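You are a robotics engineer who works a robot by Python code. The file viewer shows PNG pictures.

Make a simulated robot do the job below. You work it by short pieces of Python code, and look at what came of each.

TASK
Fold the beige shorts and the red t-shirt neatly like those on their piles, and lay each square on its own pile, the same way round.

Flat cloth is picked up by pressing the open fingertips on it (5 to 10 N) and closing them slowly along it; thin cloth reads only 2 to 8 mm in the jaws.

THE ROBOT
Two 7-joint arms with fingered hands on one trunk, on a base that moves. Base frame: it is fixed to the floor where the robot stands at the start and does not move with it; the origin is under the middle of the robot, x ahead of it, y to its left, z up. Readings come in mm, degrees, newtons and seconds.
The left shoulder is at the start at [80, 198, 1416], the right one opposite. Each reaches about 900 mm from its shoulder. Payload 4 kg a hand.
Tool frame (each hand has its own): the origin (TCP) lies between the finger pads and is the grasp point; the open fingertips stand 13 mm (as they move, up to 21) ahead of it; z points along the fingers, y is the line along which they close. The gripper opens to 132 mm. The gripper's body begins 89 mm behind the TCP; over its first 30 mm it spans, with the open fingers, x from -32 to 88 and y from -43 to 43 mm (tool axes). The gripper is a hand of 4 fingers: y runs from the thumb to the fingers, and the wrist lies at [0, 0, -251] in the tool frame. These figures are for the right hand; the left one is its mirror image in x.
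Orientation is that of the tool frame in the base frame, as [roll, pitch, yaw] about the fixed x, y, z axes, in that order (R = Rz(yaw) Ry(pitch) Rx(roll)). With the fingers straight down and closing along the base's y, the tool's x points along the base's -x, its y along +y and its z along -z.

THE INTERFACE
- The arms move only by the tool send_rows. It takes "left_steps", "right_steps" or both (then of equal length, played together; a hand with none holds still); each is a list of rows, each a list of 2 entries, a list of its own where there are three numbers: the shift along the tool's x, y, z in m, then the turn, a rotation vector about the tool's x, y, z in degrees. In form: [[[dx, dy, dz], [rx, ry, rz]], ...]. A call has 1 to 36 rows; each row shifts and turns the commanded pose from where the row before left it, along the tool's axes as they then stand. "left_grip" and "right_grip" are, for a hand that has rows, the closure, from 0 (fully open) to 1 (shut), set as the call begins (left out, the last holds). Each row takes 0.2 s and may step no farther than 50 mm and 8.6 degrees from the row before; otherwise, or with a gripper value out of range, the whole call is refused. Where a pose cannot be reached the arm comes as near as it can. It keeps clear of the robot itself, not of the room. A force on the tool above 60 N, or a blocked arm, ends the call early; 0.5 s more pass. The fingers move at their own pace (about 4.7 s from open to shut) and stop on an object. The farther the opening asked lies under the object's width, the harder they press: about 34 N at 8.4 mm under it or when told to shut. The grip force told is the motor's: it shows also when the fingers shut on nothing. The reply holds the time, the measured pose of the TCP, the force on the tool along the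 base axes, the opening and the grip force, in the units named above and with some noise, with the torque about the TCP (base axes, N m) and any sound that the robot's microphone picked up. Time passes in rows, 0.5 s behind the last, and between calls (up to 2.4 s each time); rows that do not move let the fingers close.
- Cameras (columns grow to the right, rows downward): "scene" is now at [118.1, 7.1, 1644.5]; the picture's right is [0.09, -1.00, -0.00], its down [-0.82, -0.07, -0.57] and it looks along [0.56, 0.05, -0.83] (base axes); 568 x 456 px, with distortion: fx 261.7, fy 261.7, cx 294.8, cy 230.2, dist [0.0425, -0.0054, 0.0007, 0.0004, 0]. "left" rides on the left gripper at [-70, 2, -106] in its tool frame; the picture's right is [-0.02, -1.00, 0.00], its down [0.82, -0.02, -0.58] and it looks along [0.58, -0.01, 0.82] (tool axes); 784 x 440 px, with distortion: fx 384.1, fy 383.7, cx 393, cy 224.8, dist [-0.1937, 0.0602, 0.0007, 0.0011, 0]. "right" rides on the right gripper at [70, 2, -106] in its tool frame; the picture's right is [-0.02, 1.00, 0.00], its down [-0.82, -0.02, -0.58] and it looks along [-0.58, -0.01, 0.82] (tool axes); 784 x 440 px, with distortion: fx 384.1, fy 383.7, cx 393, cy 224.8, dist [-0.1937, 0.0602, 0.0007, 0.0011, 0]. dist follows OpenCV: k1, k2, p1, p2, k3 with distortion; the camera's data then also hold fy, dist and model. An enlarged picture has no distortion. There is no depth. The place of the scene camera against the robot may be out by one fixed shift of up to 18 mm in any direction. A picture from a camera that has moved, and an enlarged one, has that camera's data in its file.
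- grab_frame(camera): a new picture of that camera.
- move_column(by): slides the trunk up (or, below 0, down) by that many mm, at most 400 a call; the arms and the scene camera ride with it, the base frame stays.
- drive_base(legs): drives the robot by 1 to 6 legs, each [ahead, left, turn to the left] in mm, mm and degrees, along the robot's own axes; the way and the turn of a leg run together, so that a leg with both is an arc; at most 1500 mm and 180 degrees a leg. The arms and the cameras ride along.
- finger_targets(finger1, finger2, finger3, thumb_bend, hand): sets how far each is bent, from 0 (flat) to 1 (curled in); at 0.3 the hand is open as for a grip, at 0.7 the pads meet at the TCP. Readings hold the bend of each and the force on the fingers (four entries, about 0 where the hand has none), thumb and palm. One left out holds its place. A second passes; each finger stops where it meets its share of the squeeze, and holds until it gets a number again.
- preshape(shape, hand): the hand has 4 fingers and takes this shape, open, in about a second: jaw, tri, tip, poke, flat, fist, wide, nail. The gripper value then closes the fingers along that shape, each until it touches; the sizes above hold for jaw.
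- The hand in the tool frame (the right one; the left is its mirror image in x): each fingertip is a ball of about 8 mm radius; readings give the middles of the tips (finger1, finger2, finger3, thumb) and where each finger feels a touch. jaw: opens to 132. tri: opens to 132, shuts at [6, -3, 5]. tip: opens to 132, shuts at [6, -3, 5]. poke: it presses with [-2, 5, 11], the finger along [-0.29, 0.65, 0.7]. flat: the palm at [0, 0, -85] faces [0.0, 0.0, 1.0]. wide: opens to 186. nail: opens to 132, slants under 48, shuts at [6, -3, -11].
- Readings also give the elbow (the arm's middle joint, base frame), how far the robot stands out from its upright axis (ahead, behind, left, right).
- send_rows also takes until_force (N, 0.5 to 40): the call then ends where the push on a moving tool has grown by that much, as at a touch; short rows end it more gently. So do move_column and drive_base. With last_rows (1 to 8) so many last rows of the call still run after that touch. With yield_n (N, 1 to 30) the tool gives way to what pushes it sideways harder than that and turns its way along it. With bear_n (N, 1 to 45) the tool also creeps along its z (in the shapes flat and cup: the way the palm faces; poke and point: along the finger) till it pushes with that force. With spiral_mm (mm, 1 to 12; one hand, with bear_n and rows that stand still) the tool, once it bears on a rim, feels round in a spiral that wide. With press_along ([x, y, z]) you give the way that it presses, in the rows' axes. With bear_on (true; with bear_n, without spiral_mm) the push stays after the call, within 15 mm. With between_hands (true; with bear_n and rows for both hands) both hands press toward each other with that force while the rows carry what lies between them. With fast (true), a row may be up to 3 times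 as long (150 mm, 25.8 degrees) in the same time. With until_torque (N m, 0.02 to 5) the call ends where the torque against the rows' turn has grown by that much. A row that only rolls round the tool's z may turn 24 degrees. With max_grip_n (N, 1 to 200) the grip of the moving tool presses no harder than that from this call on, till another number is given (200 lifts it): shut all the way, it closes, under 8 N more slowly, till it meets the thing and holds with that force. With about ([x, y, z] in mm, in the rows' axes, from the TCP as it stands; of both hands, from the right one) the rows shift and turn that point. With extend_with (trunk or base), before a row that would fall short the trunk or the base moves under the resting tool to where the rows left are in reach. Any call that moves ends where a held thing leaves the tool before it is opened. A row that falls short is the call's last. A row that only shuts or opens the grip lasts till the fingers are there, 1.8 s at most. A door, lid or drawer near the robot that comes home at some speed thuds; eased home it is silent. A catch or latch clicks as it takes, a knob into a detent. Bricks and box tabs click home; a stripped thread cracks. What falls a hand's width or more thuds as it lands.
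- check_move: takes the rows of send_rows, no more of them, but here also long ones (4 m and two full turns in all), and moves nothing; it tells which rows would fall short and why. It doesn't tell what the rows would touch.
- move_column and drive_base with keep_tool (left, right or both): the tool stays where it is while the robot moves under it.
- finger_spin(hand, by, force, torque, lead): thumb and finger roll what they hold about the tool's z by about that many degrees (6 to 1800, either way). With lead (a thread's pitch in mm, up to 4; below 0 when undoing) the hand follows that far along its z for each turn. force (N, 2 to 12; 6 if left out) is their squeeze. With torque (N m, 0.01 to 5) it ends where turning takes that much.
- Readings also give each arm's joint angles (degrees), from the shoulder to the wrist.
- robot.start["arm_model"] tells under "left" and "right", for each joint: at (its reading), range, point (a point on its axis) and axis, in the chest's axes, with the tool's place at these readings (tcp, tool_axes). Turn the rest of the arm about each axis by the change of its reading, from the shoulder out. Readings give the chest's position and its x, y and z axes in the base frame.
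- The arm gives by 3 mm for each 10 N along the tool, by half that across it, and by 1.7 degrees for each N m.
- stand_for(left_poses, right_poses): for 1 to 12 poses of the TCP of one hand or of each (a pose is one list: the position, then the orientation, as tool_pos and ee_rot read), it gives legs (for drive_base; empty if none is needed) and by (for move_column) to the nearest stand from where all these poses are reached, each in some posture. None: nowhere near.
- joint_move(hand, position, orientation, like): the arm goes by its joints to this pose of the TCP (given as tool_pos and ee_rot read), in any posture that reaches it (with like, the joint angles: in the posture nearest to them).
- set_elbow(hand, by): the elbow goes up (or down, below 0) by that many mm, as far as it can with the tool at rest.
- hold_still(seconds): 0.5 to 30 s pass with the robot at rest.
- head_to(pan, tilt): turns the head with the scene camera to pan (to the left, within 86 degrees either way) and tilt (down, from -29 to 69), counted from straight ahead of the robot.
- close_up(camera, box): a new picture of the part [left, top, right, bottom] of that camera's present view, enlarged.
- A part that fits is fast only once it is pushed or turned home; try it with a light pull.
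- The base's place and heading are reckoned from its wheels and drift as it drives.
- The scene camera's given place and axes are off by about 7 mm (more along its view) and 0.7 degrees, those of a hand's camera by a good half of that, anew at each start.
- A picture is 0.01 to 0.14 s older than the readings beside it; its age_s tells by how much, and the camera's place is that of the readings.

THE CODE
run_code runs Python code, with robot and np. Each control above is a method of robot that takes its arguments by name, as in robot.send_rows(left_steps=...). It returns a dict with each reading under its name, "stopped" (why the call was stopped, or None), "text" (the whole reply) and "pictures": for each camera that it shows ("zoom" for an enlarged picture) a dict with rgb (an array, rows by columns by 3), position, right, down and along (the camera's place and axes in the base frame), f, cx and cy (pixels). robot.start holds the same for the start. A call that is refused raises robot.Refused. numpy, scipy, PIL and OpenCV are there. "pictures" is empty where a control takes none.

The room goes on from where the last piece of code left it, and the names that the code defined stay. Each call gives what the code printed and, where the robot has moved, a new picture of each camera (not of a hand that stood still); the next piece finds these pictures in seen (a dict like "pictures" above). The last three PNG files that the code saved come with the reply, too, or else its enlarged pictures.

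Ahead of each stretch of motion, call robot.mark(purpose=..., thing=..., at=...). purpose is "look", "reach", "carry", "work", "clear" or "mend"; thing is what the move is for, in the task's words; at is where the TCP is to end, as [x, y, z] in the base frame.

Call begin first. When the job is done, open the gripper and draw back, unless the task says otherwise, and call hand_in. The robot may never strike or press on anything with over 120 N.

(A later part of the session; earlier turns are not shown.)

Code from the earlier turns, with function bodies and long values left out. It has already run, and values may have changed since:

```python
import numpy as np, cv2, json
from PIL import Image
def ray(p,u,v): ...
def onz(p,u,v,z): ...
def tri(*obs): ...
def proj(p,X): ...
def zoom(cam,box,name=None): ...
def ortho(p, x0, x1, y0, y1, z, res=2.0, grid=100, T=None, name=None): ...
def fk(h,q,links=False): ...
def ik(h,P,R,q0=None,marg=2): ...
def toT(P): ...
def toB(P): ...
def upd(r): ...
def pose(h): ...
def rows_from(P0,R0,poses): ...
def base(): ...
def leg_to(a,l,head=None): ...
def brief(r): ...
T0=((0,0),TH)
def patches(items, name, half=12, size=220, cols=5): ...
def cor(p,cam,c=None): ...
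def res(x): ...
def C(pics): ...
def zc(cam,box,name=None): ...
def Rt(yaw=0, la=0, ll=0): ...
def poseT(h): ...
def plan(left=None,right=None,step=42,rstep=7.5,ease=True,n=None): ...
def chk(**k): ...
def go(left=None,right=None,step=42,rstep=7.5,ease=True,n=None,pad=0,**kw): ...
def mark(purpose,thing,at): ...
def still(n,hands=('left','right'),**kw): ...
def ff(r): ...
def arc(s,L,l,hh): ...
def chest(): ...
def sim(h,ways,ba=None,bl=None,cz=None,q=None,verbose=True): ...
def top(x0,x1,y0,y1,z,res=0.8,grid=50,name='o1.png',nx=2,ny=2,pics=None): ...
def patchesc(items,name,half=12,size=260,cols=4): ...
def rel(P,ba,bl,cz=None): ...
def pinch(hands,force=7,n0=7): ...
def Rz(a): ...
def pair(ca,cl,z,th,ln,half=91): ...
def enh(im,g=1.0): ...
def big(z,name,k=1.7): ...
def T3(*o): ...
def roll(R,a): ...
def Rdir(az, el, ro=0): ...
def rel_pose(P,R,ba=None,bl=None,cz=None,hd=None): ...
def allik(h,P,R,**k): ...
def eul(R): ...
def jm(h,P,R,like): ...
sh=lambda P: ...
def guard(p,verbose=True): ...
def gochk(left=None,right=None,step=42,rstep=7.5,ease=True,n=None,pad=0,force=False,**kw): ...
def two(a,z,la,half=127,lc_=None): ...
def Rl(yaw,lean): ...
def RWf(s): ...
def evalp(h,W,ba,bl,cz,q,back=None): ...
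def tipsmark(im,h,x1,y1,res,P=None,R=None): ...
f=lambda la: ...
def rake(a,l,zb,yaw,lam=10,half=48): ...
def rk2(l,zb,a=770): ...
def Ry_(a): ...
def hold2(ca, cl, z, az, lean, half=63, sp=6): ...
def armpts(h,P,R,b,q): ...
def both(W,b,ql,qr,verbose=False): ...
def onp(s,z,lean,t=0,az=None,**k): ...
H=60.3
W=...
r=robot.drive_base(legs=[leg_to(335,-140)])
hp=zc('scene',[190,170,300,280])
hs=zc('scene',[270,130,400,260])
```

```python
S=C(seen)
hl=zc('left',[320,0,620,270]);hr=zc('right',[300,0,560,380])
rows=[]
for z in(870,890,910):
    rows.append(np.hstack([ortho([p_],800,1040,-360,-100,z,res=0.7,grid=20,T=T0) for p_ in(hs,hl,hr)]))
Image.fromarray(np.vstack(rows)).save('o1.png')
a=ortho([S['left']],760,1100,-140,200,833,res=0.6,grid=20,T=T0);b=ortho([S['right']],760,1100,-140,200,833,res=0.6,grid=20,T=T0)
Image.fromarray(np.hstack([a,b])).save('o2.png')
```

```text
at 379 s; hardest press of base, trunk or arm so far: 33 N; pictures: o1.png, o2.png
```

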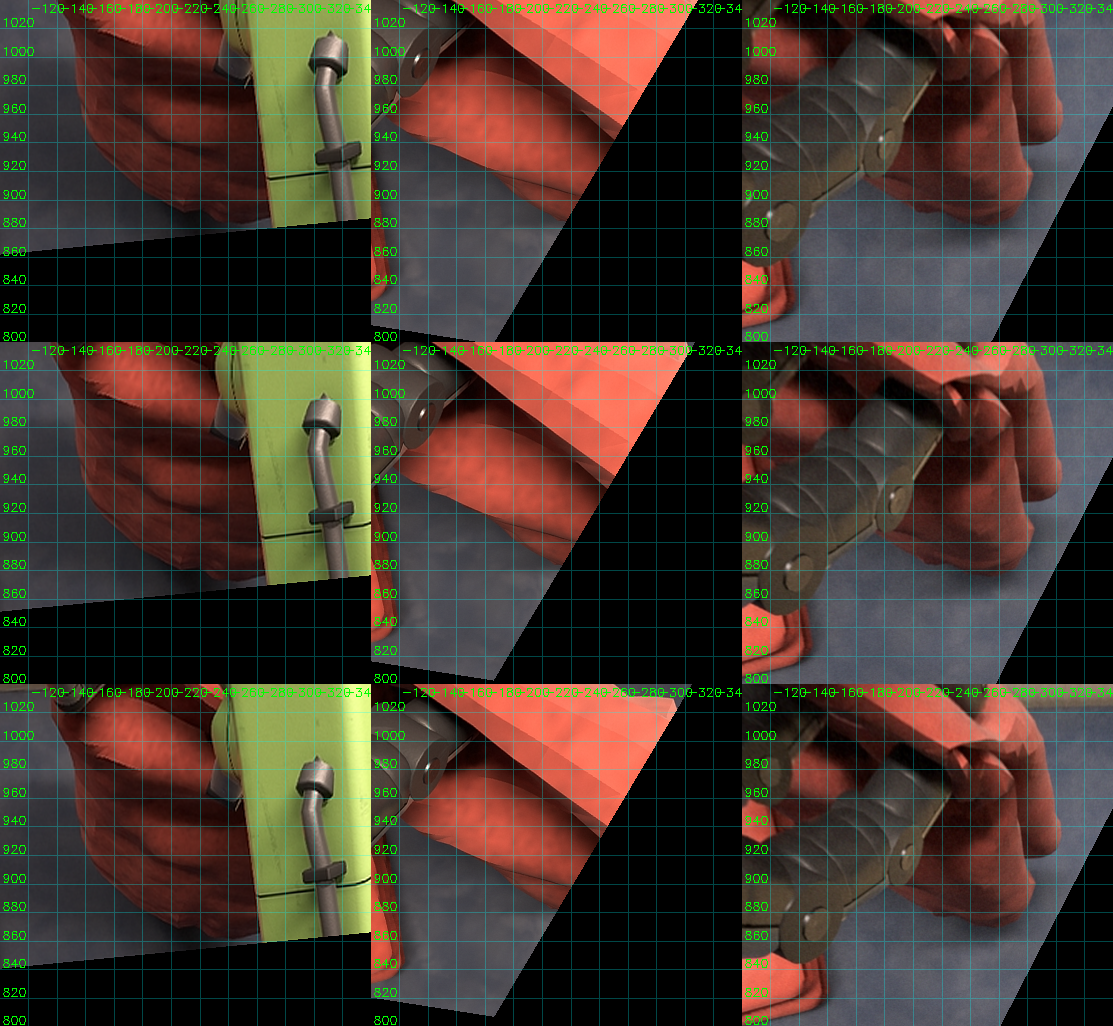

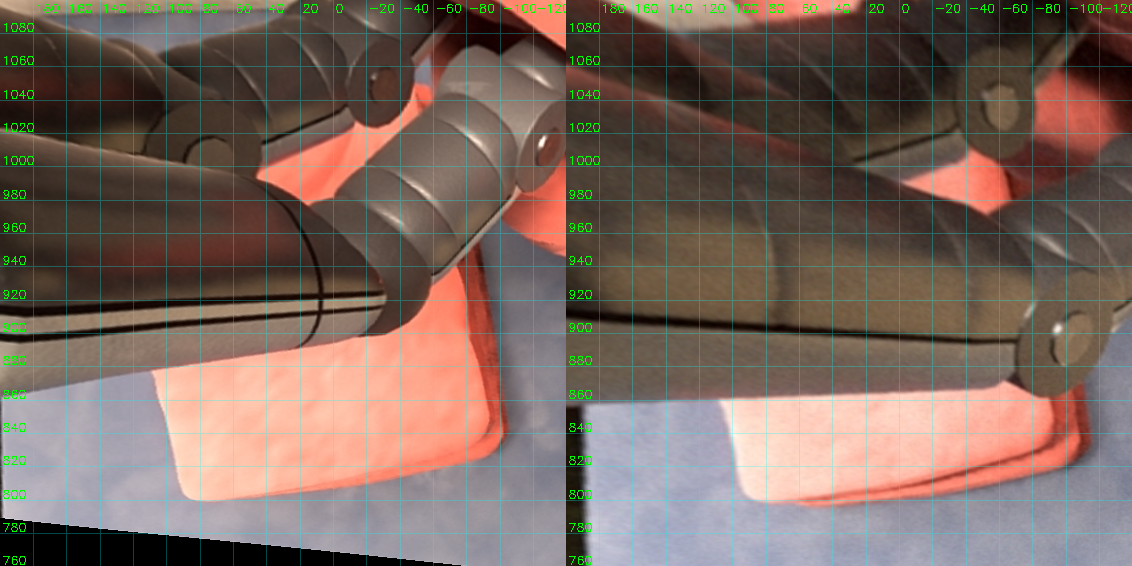

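```python
PA=13.;PO=np.array([808.,-3]);uP=np.array([np.cos(np.radians(PA)),np.sin(np.radians(PA))])
W=[hold2(965,-90,1087,-6,28,H),onp(225,1078,28,az=11,half=H),onp(238,1062,28,az=12.5,half=H)]
mark('carry','red t-shirt',W[-1][0][0])
r=gochk(left=[w[0] for w in W],right=[w[1] for w in W],step=22,rstep=4,pad=2)
hs=zc('scene',[190,150,320,290]);big(hs,'zs.png',1.7)
```

```text
t=385.1 stopped=None
left: T=[1026.8  108.9 1063. ] rot=[151.6, 5.0, 123.9] F=[-2.5, -2.5, 0.5] w=2.3 gf=34.4 q=[5.9, 8.2, 57.2, 45.7, 33.0, -98.8, 35.3]
right: T=[1052.2   -8.6 1062.3] rot=[-151.9, 5.3, -50.1] F=[0.4, 0.9, 1.1] w=3.9 gf=34.1 q=[-27.8, 43.9, 25.0, 31.7, 23.4, -85.2, -141.4]
base T=[ 336.2 -143.6] hd=24.6 chest z=1412.6
left joints allow a turn about the tool's z of: [210.0, -140.0]
right joints allow a turn about the tool's z of: [310.0, -30.0]
hardest press of base, trunk or arm so far: 33 N
stops so far: 2
at 385 s; hardest press of base, trunk or arm so far: 33 N; pictures: scene, right, left, zs.png
```

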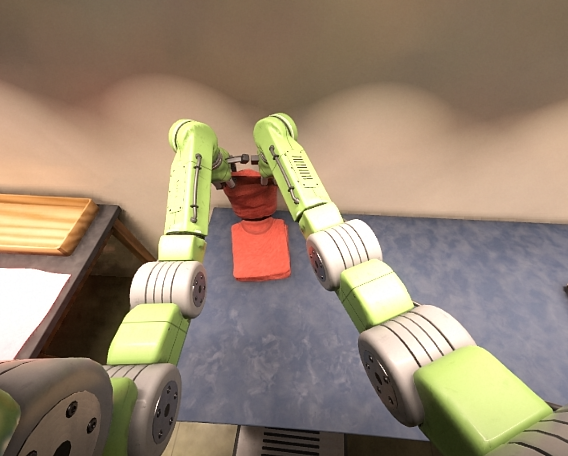

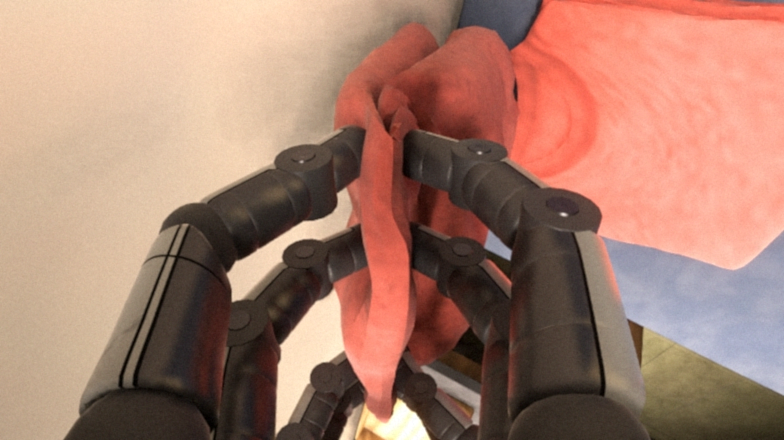

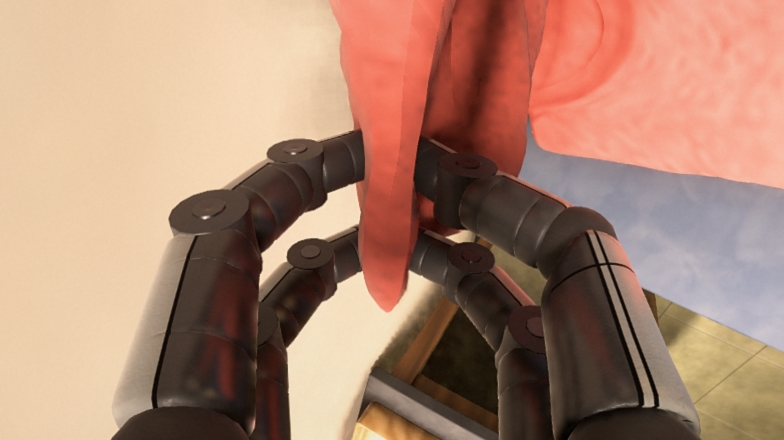

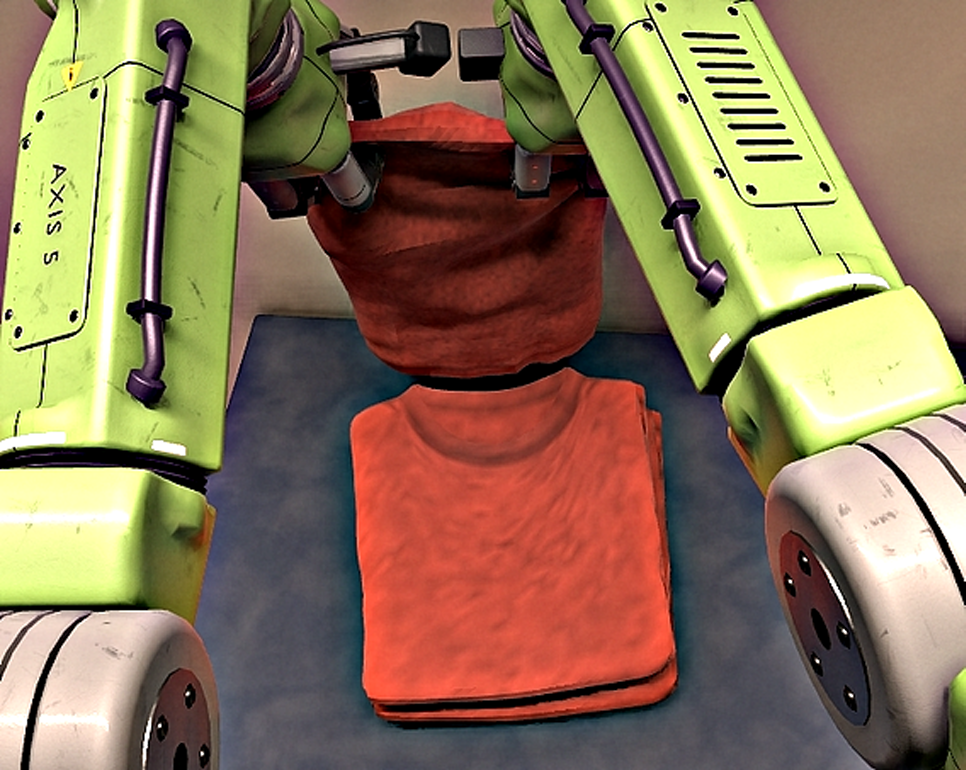

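```python
S=C(seen)
hs=zc('scene',[222,185,298,246]);hl=zc('left',[420,0,720,200]);hr=zc('right',[380,0,680,220])
rows=[]
for z in(835,850,865):
    rows.append(np.hstack([ortho([p_],940,1130,-80,170,z,res=0.6,grid=20,T=T0) for p_ in(hs,hl,hr)]))
Image.fromarray(np.vstack(rows)).save('o1.png')
big(hr,'zb.png',1.4)
```

```text
at 385 s; hardest press of base, trunk or arm so far: 33 N; pictures: o1.png, zb.png
```

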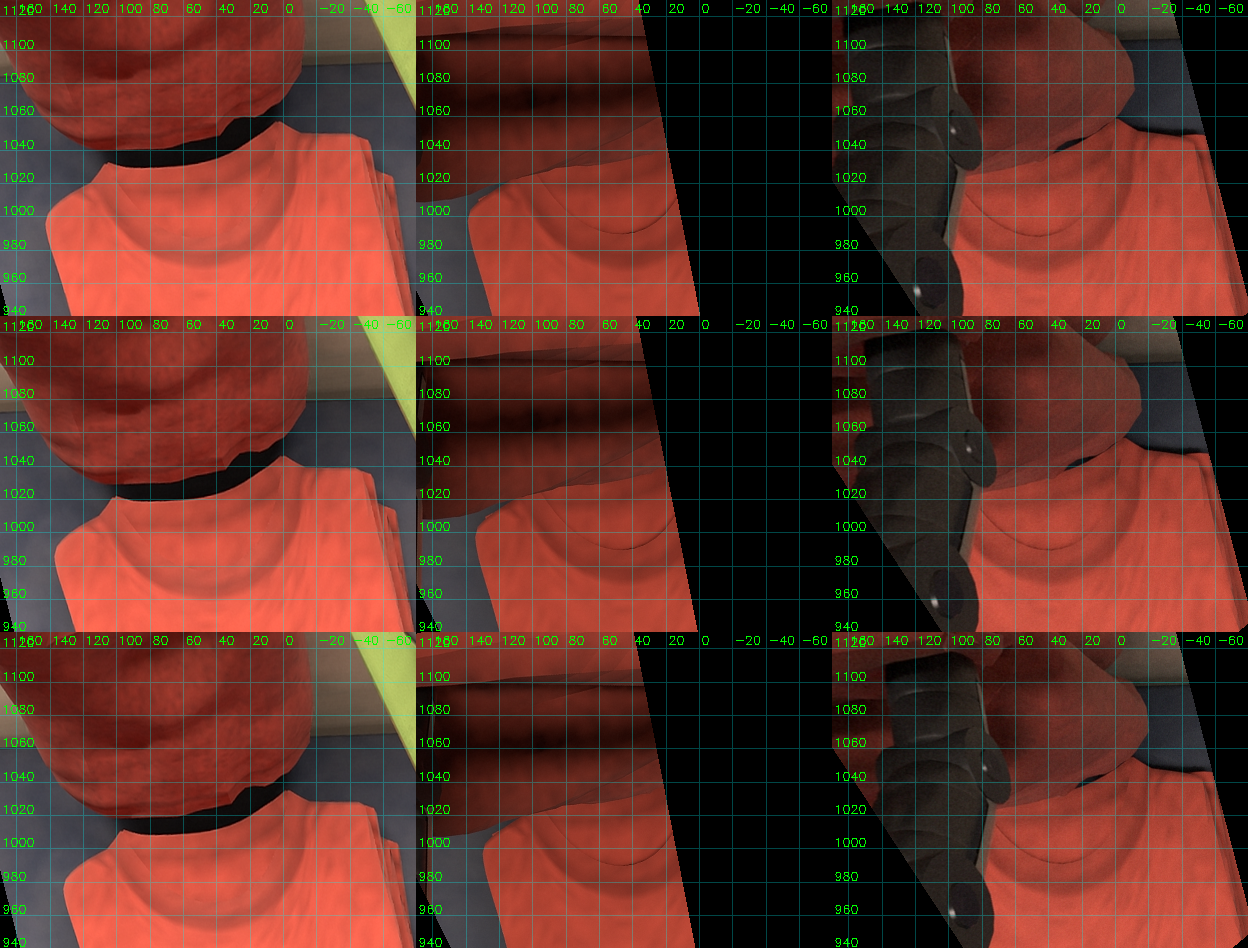

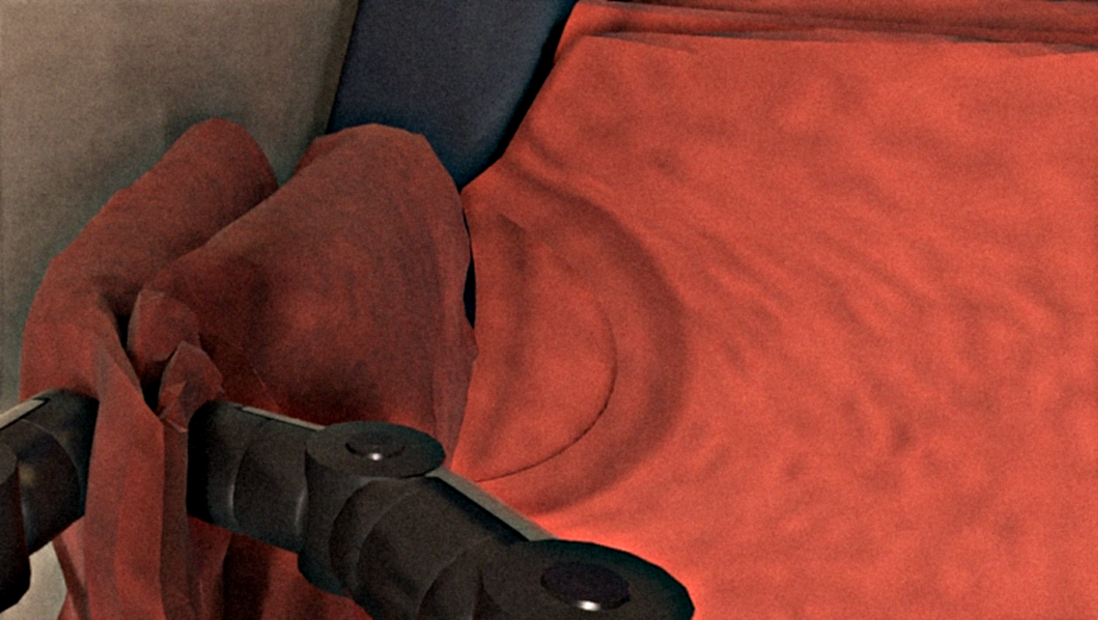

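```python
W=[onp(241,1042,28,-6,12.5,half=H),onp(215,1028,28,-6,12.5,half=H),onp(178,1008,30,-5,12.5,half=H),onp(132,973,36,-4,12.5,half=H),onp(94,933,44,-3,12.5,half=H)]
mark('carry','red t-shirt',onp(43,866,58,half=H)[0][0])
r=gochk(left=[w[0] for w in W],right=[w[1] for w in W],step=13,rstep=4,pad=1)
hs=zc('scene',[205,180,315,295]);big(hs,'zs.png',1.7)
ortho([hs],760,1130,-140,200,845,res=0.5,grid=20,T=T0,name='o2.png');None
```

```text
t=390.2 stopped=None
left: T=[886.6  72.6 933.1] rot=[136.1, 4.5, 122.7] F=[-2.6, -1.4, 0.0] w=2.9 gf=34.5 q=[0.9, -34.1, 50.5, 79.5, 13.9, -60.6, 26.1]
right: T=[913.8 -43.3 933.2] rot=[-135.9, 4.6, -48.9] F=[0.7, -0.4, 2.7] w=3.9 gf=34.3 q=[-34.7, -5.3, 34.4, 67.8, 5.4, -63.1, -139.7]
base T=[ 336.2 -143.6] hd=24.6 chest z=1409.0
left joints allow a turn about the tool's z of: [200.0, -140.0]
right joints allow a turn about the tool's z of: [310.0, -30.0]
hardest press of base, trunk or arm so far: 33 N
stops so far: 2
at 390 s; hardest press of base, trunk or arm so far: 33 N; pictures: scene, right, left, zs.png, o2.png
```

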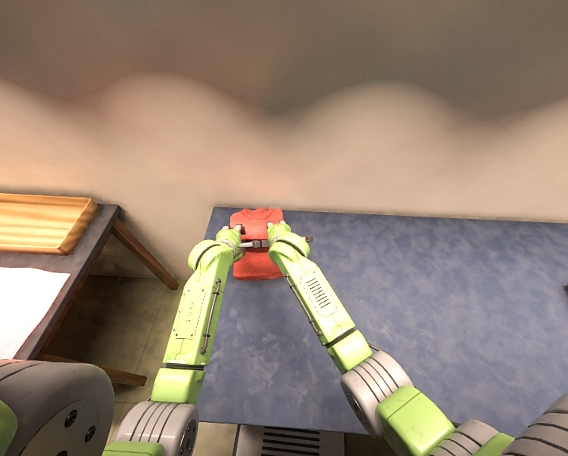

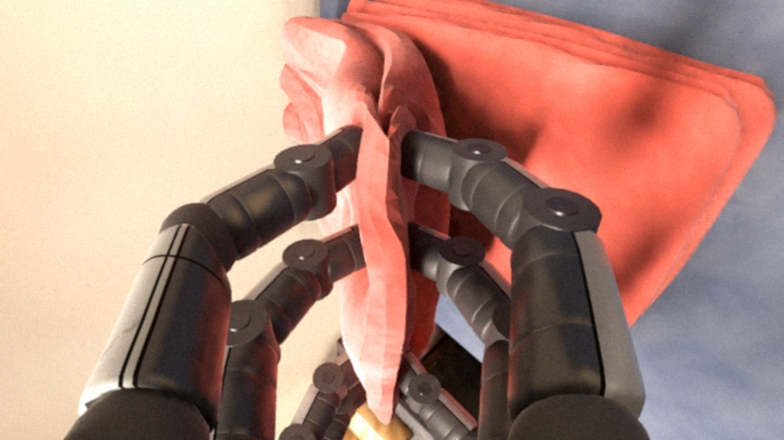

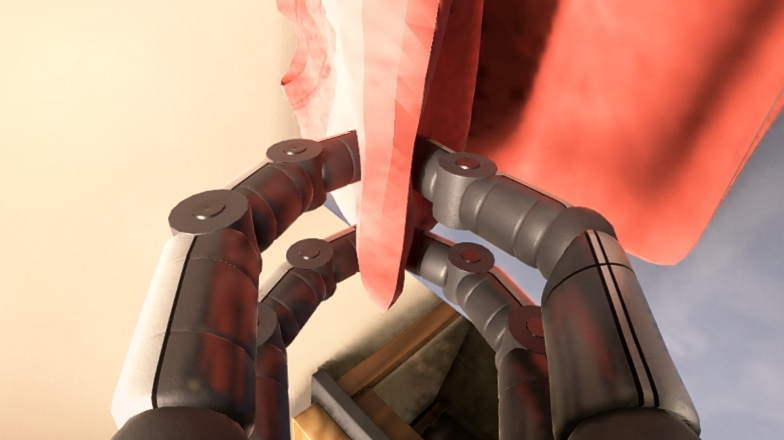

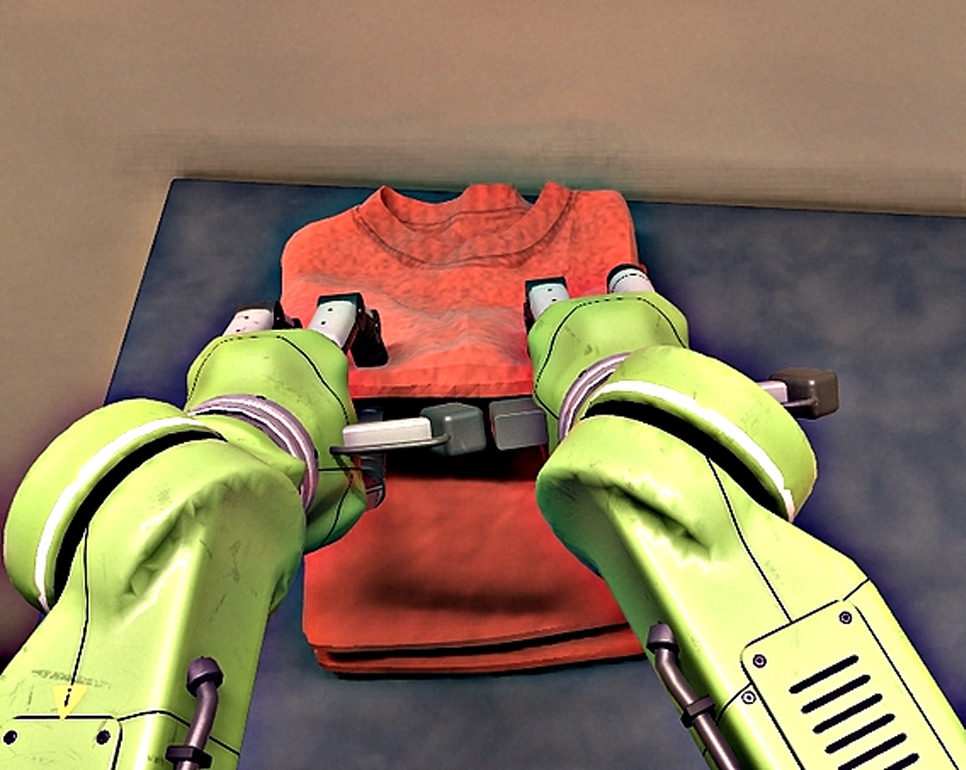

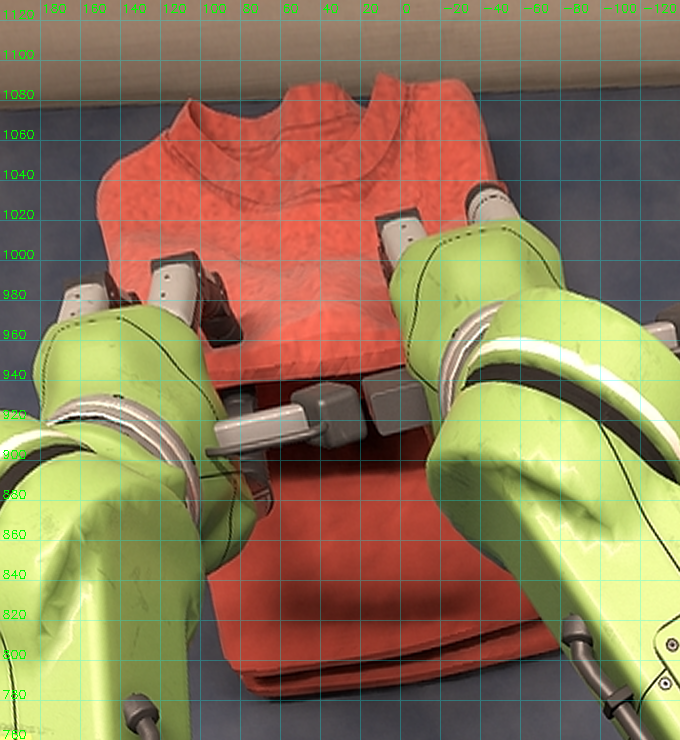

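```python
hl=zc('left',[240,0,520,200],'za.png');hr=zc('right',[250,0,520,170],'zb.png')
rows=[]
for z in(865,880,895):
    rows.append(np.hstack([ortho([p_],960,1120,-80,170,z,res=0.6,grid=20,T=T0) for p_ in(hs,hl,hr)]))
Image.fromarray(np.vstack(rows)).save('o1.png')
```

```text
at 391 s; hardest press of base, trunk or arm so far: 33 N; pictures: za.png, zb.png, o1.png
```

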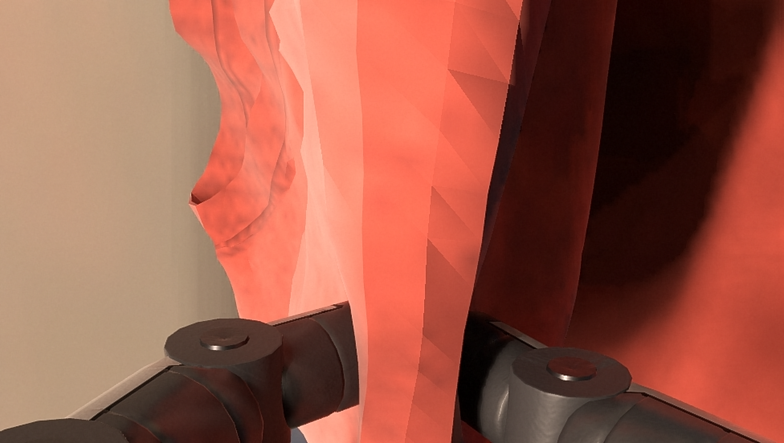

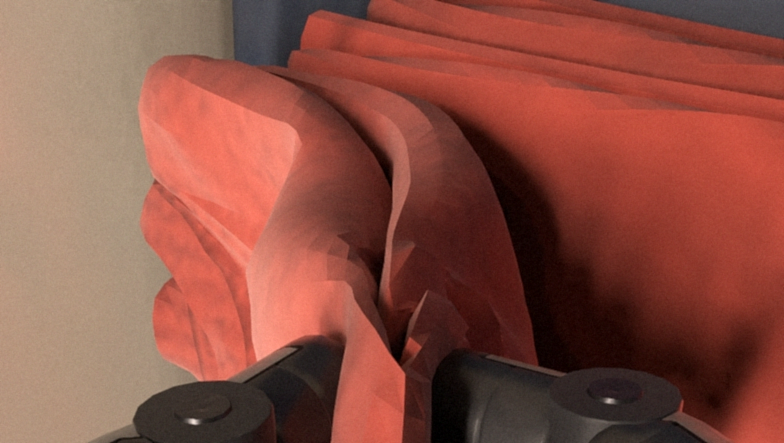

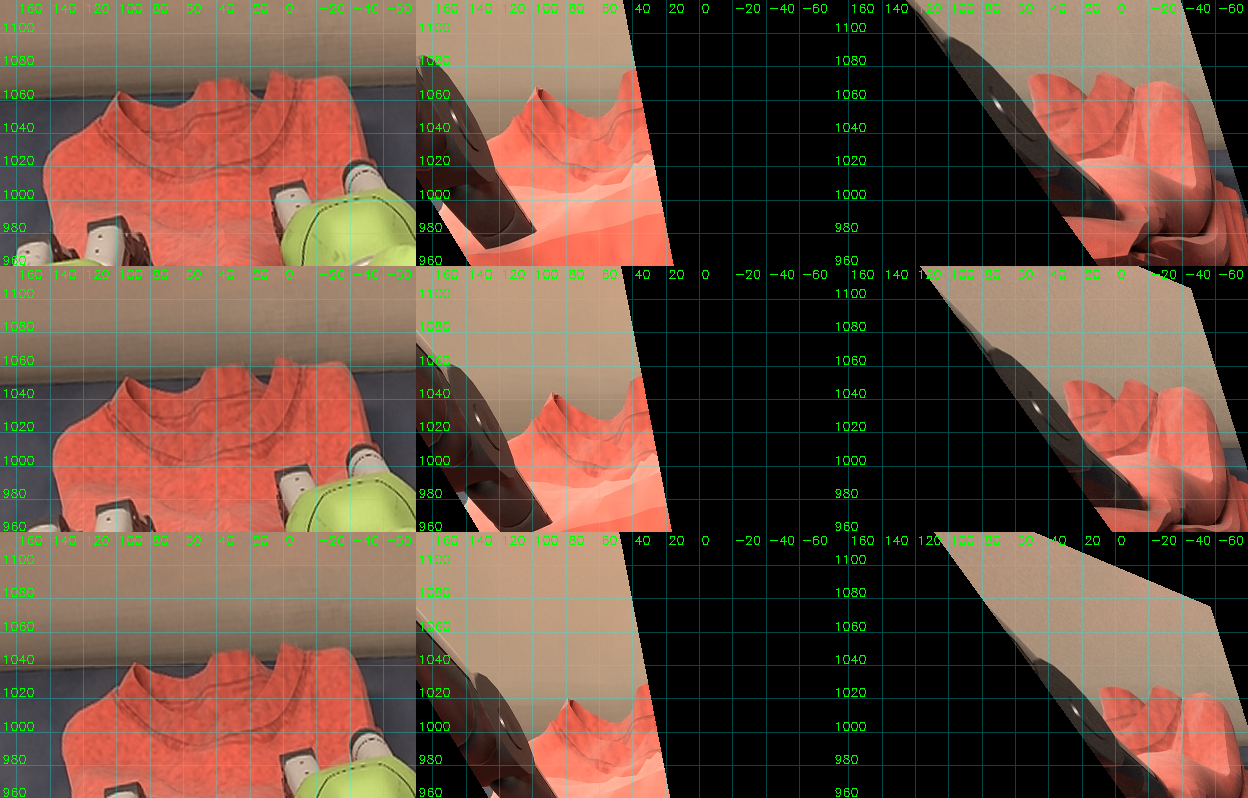

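```python
W=[onp(70,905,50,-1.5,12.5,half=H),onp(53,884,54,0,12.5,half=H),onp(43,871,56,0,12.5,half=H)]
r=gochk(left=[w[0] for w in W],right=[w[1] for w in W],step=11,rstep=4,pad=1)
hs=zc('scene',[205,195,315,295]);big(hs,'zs.png',1.7)
hl=zc('left',[200,0,680,270]);hr=zc('right',[200,0,680,270],'zb.png')
rows=[]
for z in(850,865):
    rows.append(np.hstack([ortho([p_],780,1100,-110,170,z,res=0.65,grid=20,T=T0) for p_ in(hs,hl,hr)]))
Image.fromarray(np.vstack(rows)).save('o1.png')
```

```text
t=392.7 stopped=None
left: T=[836.8  65.8 871.2] rot=[124.0, 3.5, 122.1] F=[-2.8, -1.7, 1.0] w=3.1 gf=34.6 q=[-2.7, -38.2, 35.4, 80.0, -11.0, -25.8, 31.5]
right: T=[863.  -52.5 870.4] rot=[-123.9, 2.9, -48.3] F=[1.0, 0.2, 2.7] w=3.9 gf=33.6 q=[-41.0, -11.4, 22.6, 69.8, -26.2, -37.1, -122.9]
base T=[ 336.2 -143.5] hd=24.6 chest z=1416.2
left joints allow a turn about the tool's z of: [290.0, -140.0]
right joints allow a turn about the tool's z of: [290.0, -50.0]
hardest press of base, trunk or arm so far: 33 N
stops so far: 2
at 393 s; hardest press of base, trunk or arm so far: 33 N; pictures: scene, right, left, zs.png, zb.png, o1.png
```

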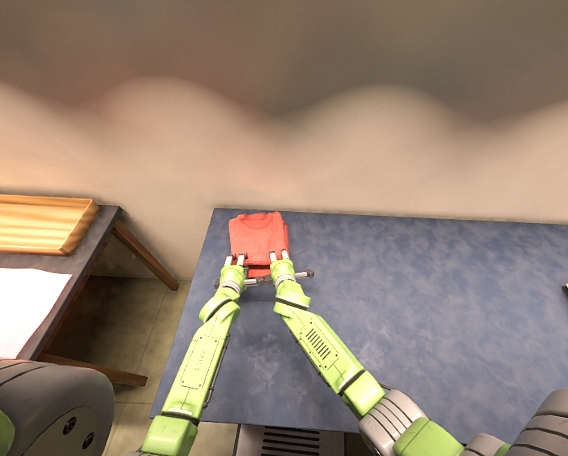

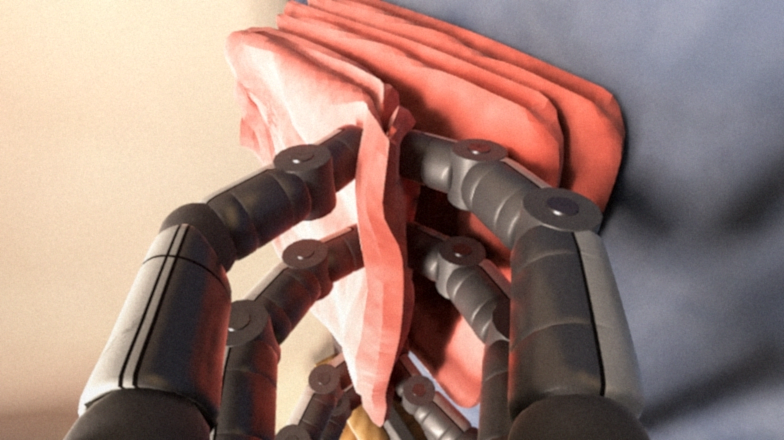

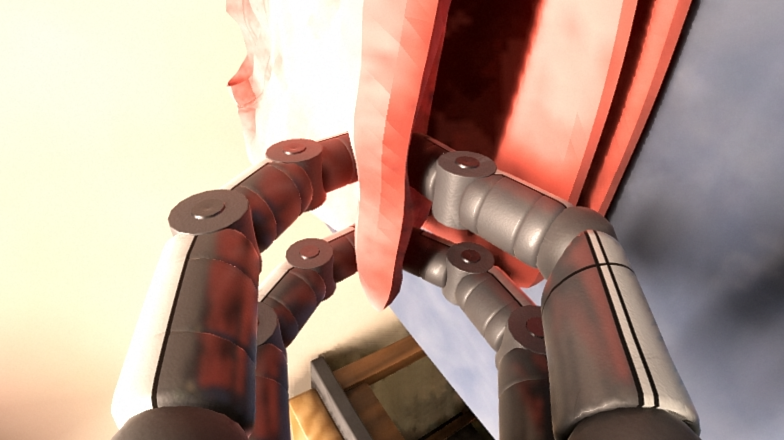

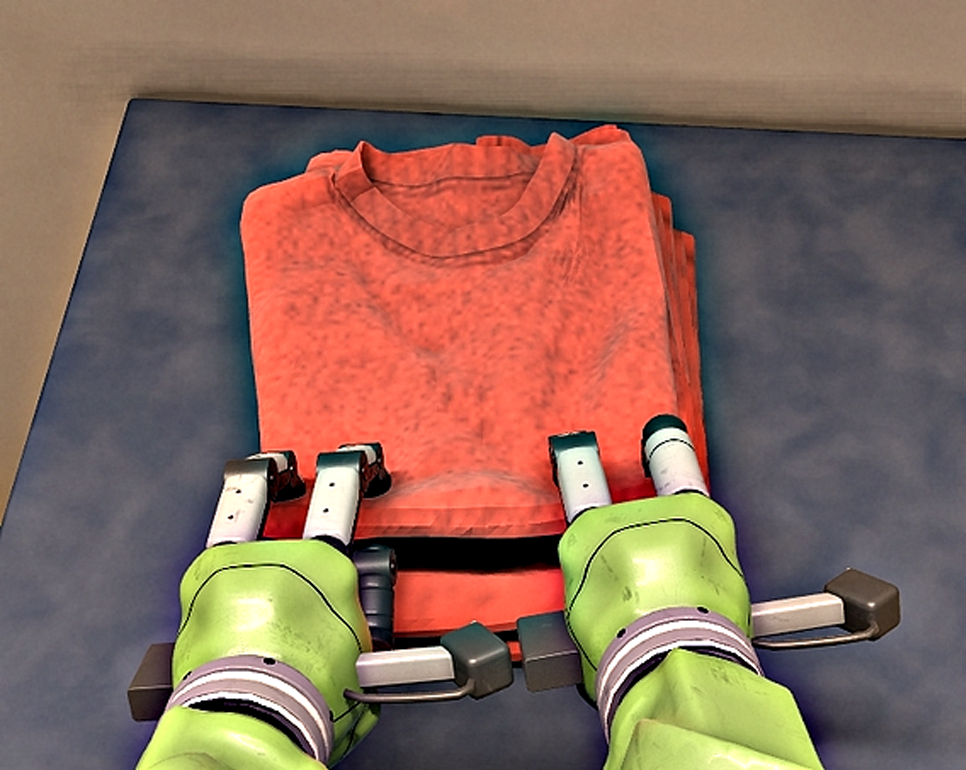

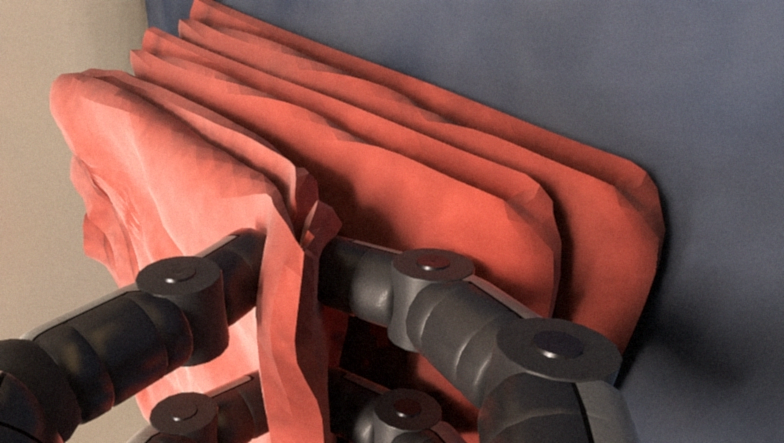

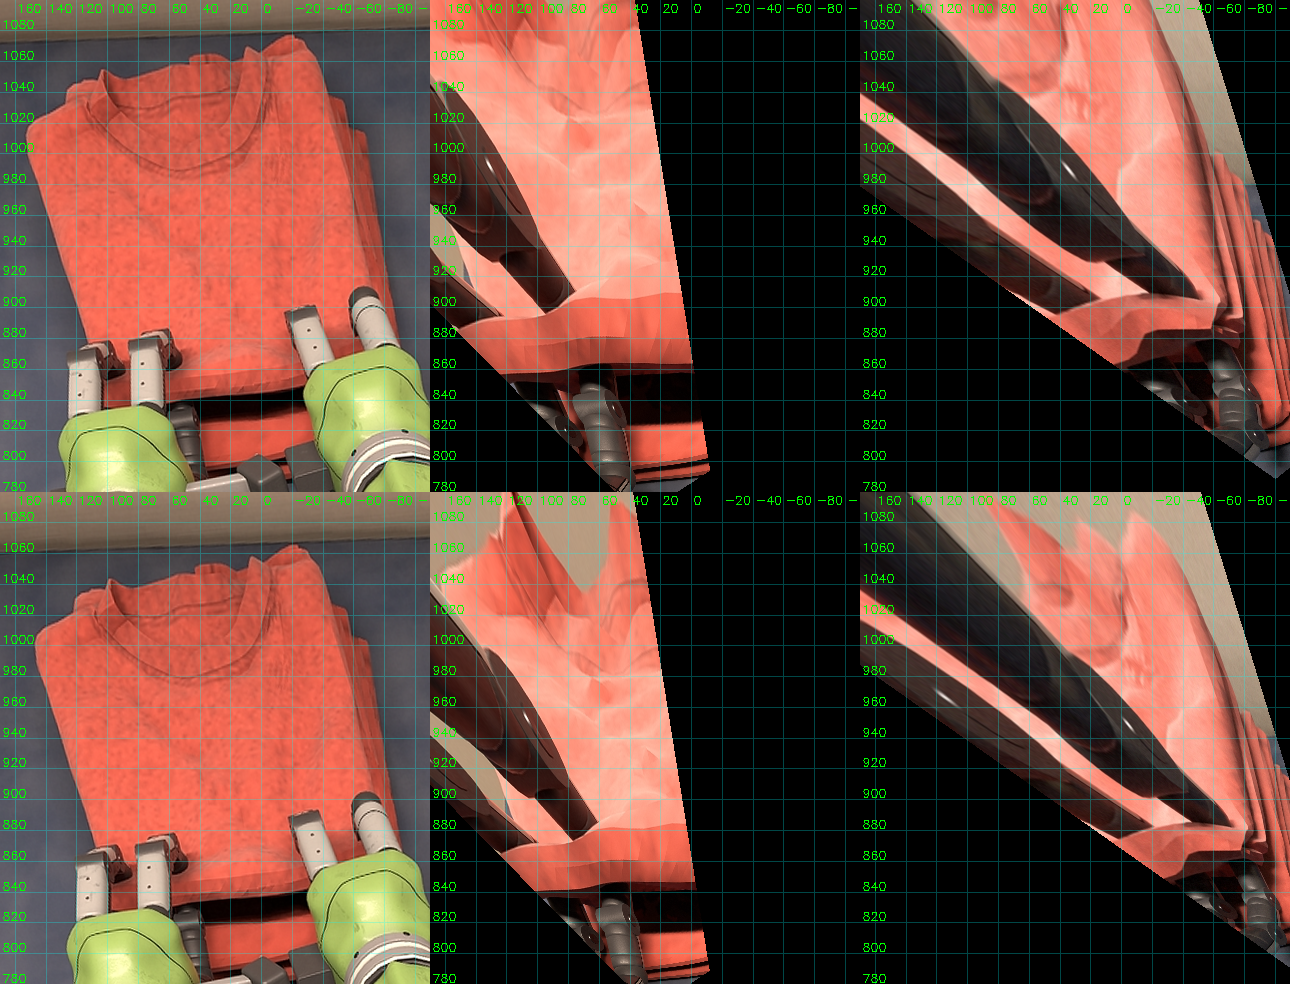

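```python
W=[onp(27,869,57,-3,12.5,half=H)]
r=gochk(left=[w[0] for w in W],right=[w[1] for w in W],step=6,rstep=4,pad=1)
hs=zc('scene',[205,195,315,295]);big(hs,'zs.png',1.7)
hr=zc('right',[200,0,680,270],'zb.png')
Image.fromarray(np.hstack([ortho([hs],770,1100,-120,180,z,res=0.55,grid=20,T=T0) for z in(835,862)])).save('o1.png')
```

```text
t=394.6 stopped=None
left: T=[821.5  58.8 868.6] rot=[122.9, 3.3, 121.8] F=[-0.6, -1.0, 1.0] w=3.1 gf=34.2 q=[-5.0, -39.6, 32.8, 82.4, -18.8, -23.8, 38.9]
right: T=[847.8 -58.4 868.9] rot=[-122.7, 3.3, -48.0] F=[2.5, 0.5, 2.6] w=3.9 gf=34.1 q=[-42.0, -14.2, 22.0, 72.5, -29.7, -35.8, -119.7]
base T=[ 336.2 -143.6] hd=24.6 chest z=1416.1
left joints allow a turn about the tool's z of: [300.0, -130.0]
right joints allow a turn about the tool's z of: [290.0, -100.0]
hardest press of base, trunk or arm so far: 33 N
stops so far: 2
at 395 s; hardest press of base, trunk or arm so far: 33 N; pictures: scene, right, left, zs.png, zb.png, o1.png
```

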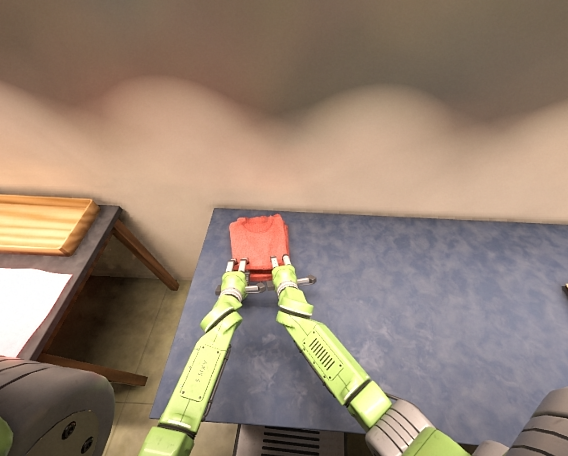

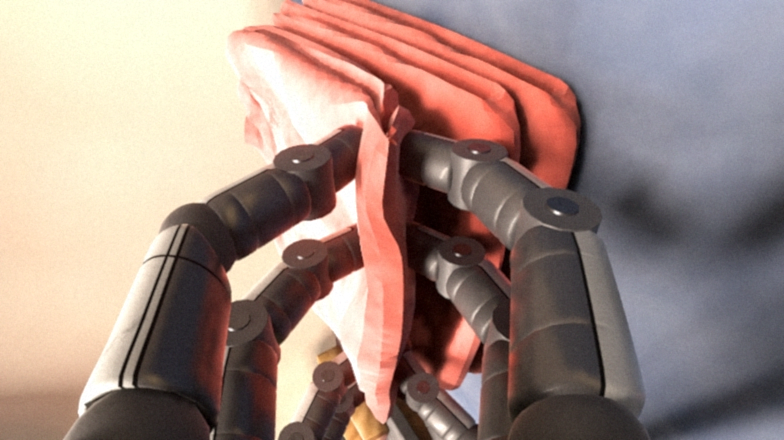

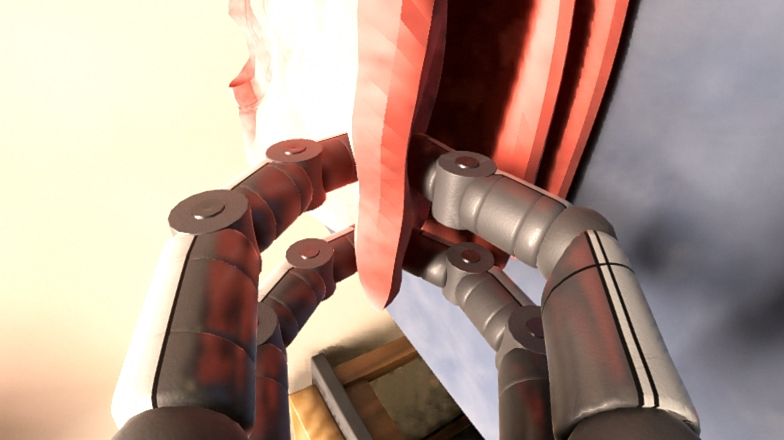

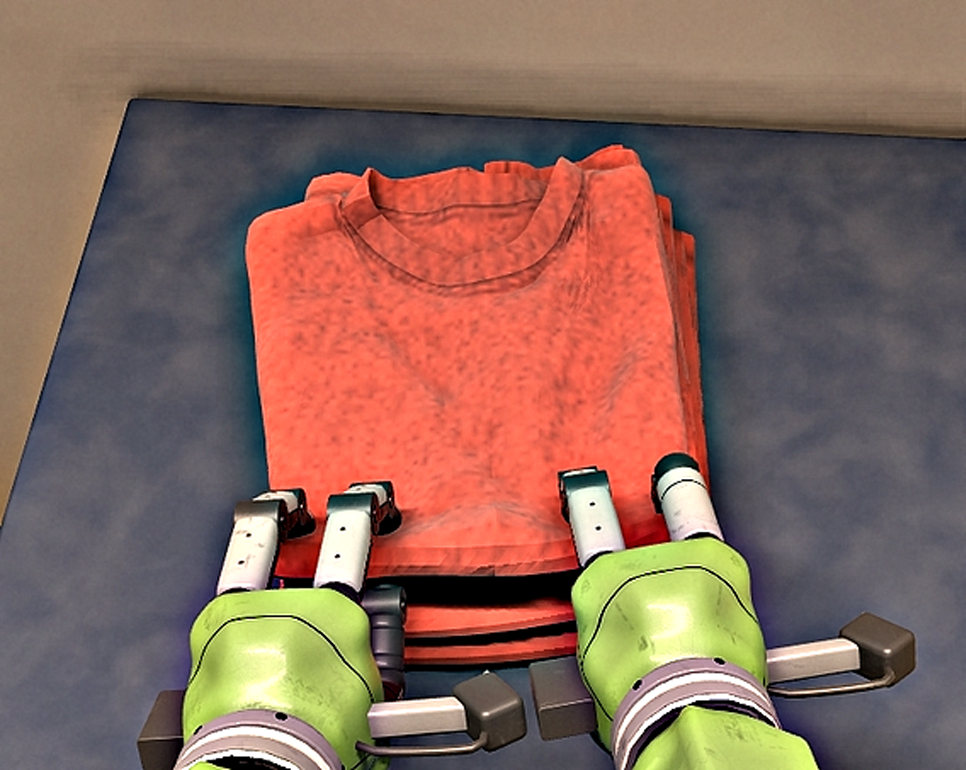

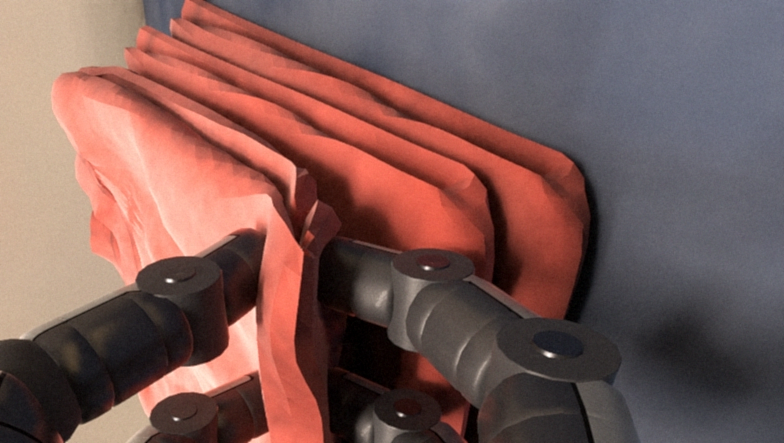

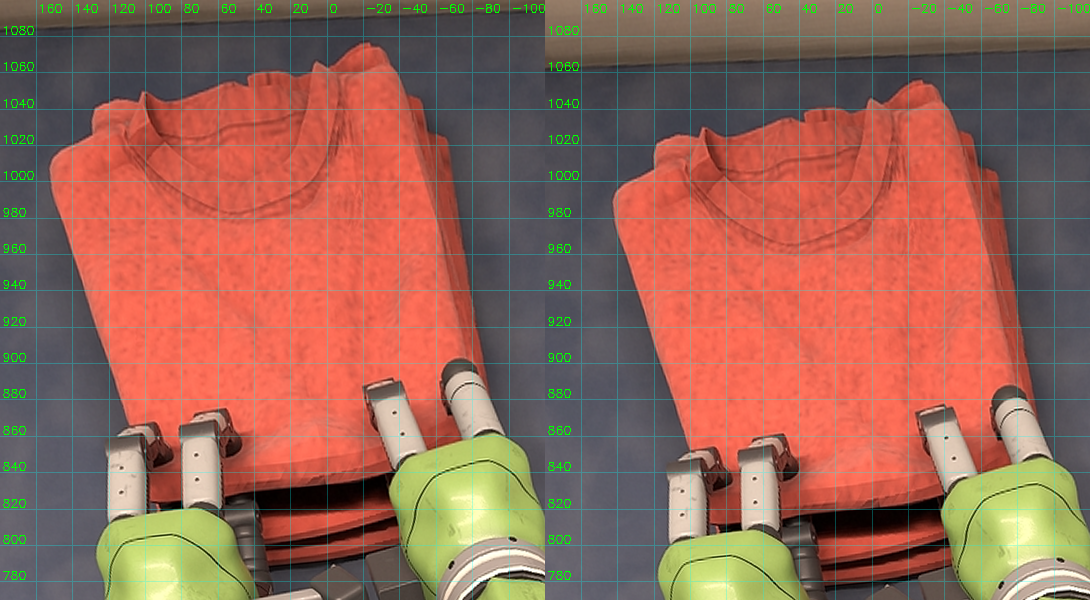

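```python
W0=onp(25,876,57,-3,12.5,half=H)
W=[onp(-10,880,57,-3,12.5,half=H),onp(-55,900,55,-3,12.5,half=H+6)]
mark('clear','red t-shirt',W[-1][0][0])
r=gochk(left=[W0[0]],right=[W0[1]],n=6,ease=False,pad=1,left_grip=0.7,right_grip=0.7)
if r: r=gochk(left=[w[0] for w in W],right=[w[1] for w in W],step=12,rstep=4)
hs=zc('scene',[205,200,315,295]);big(hs,'zs.png',1.7)
hr=zc('right',[150,0,630,270],'zb.png')
Image.fromarray(np.hstack([ortho([hs],770,1100,-120,180,z,res=0.55,grid=20,T=T0) for z in(835,862)])).save('o1.png')
```

```text
t=396.6 stopped=None
left: T=[819.8  58.8 876.4] rot=[122.8, 3.4, 121.9] F=[-2.4, -0.9, 0.9] w=22.1 gf=1.8 q=[-5.0, -40.8, 33.8, 83.7, -17.6, -24.9, 38.3]
right: T=[845.9 -59.5 875.2] rot=[-122.8, 3.3, -48.0] F=[1.1, -0.9, 1.9] w=40.0 gf=0.0 q=[-42.1, -15.3, 23.0, 73.6, -28.3, -36.9, -120.6]
base T=[ 336.2 -143.6] hd=24.6 chest z=1416.1
left joints allow a turn about the tool's z of: [290.0, -130.0]
right joints allow a turn about the tool's z of: [290.0, -50.0]
hardest press of base, trunk or arm so far: 33 N
stops so far: 2
t=399.6 stopped=None
left: T=[740.7  46.4 899.2] rot=[124.5, 3.0, 121.9] F=[-2.0, -2.0, 1.0] w=40.8 gf=0.0 q=[-13.9, -53.7, 31.5, 98.8, -28.3, -31.5, 56.0]
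right: T=[769.6 -83.3 901.2] rot=[-125.1, 3.7, -48.1] F=[0.9, -0.9, 1.4] w=39.8 gf=0.0 q=[-49.1, -30.8, 28.4, 88.5, -24.8, -47.9, -115.3]
base T=[ 336.2 -143.6] hd=24.6 chest z=1416.1
left joints allow a turn about the tool's z of: [230.0, -120.0]
right joints allow a turn about the tool's z of: [280.0, -60.0]
hardest press of base, trunk or arm so far: 33 N
stops so far: 2
at 400 s; hardest press of base, trunk or arm so far: 33 N; pictures: scene, right, left, zs.png, zb.png, o1.png
```

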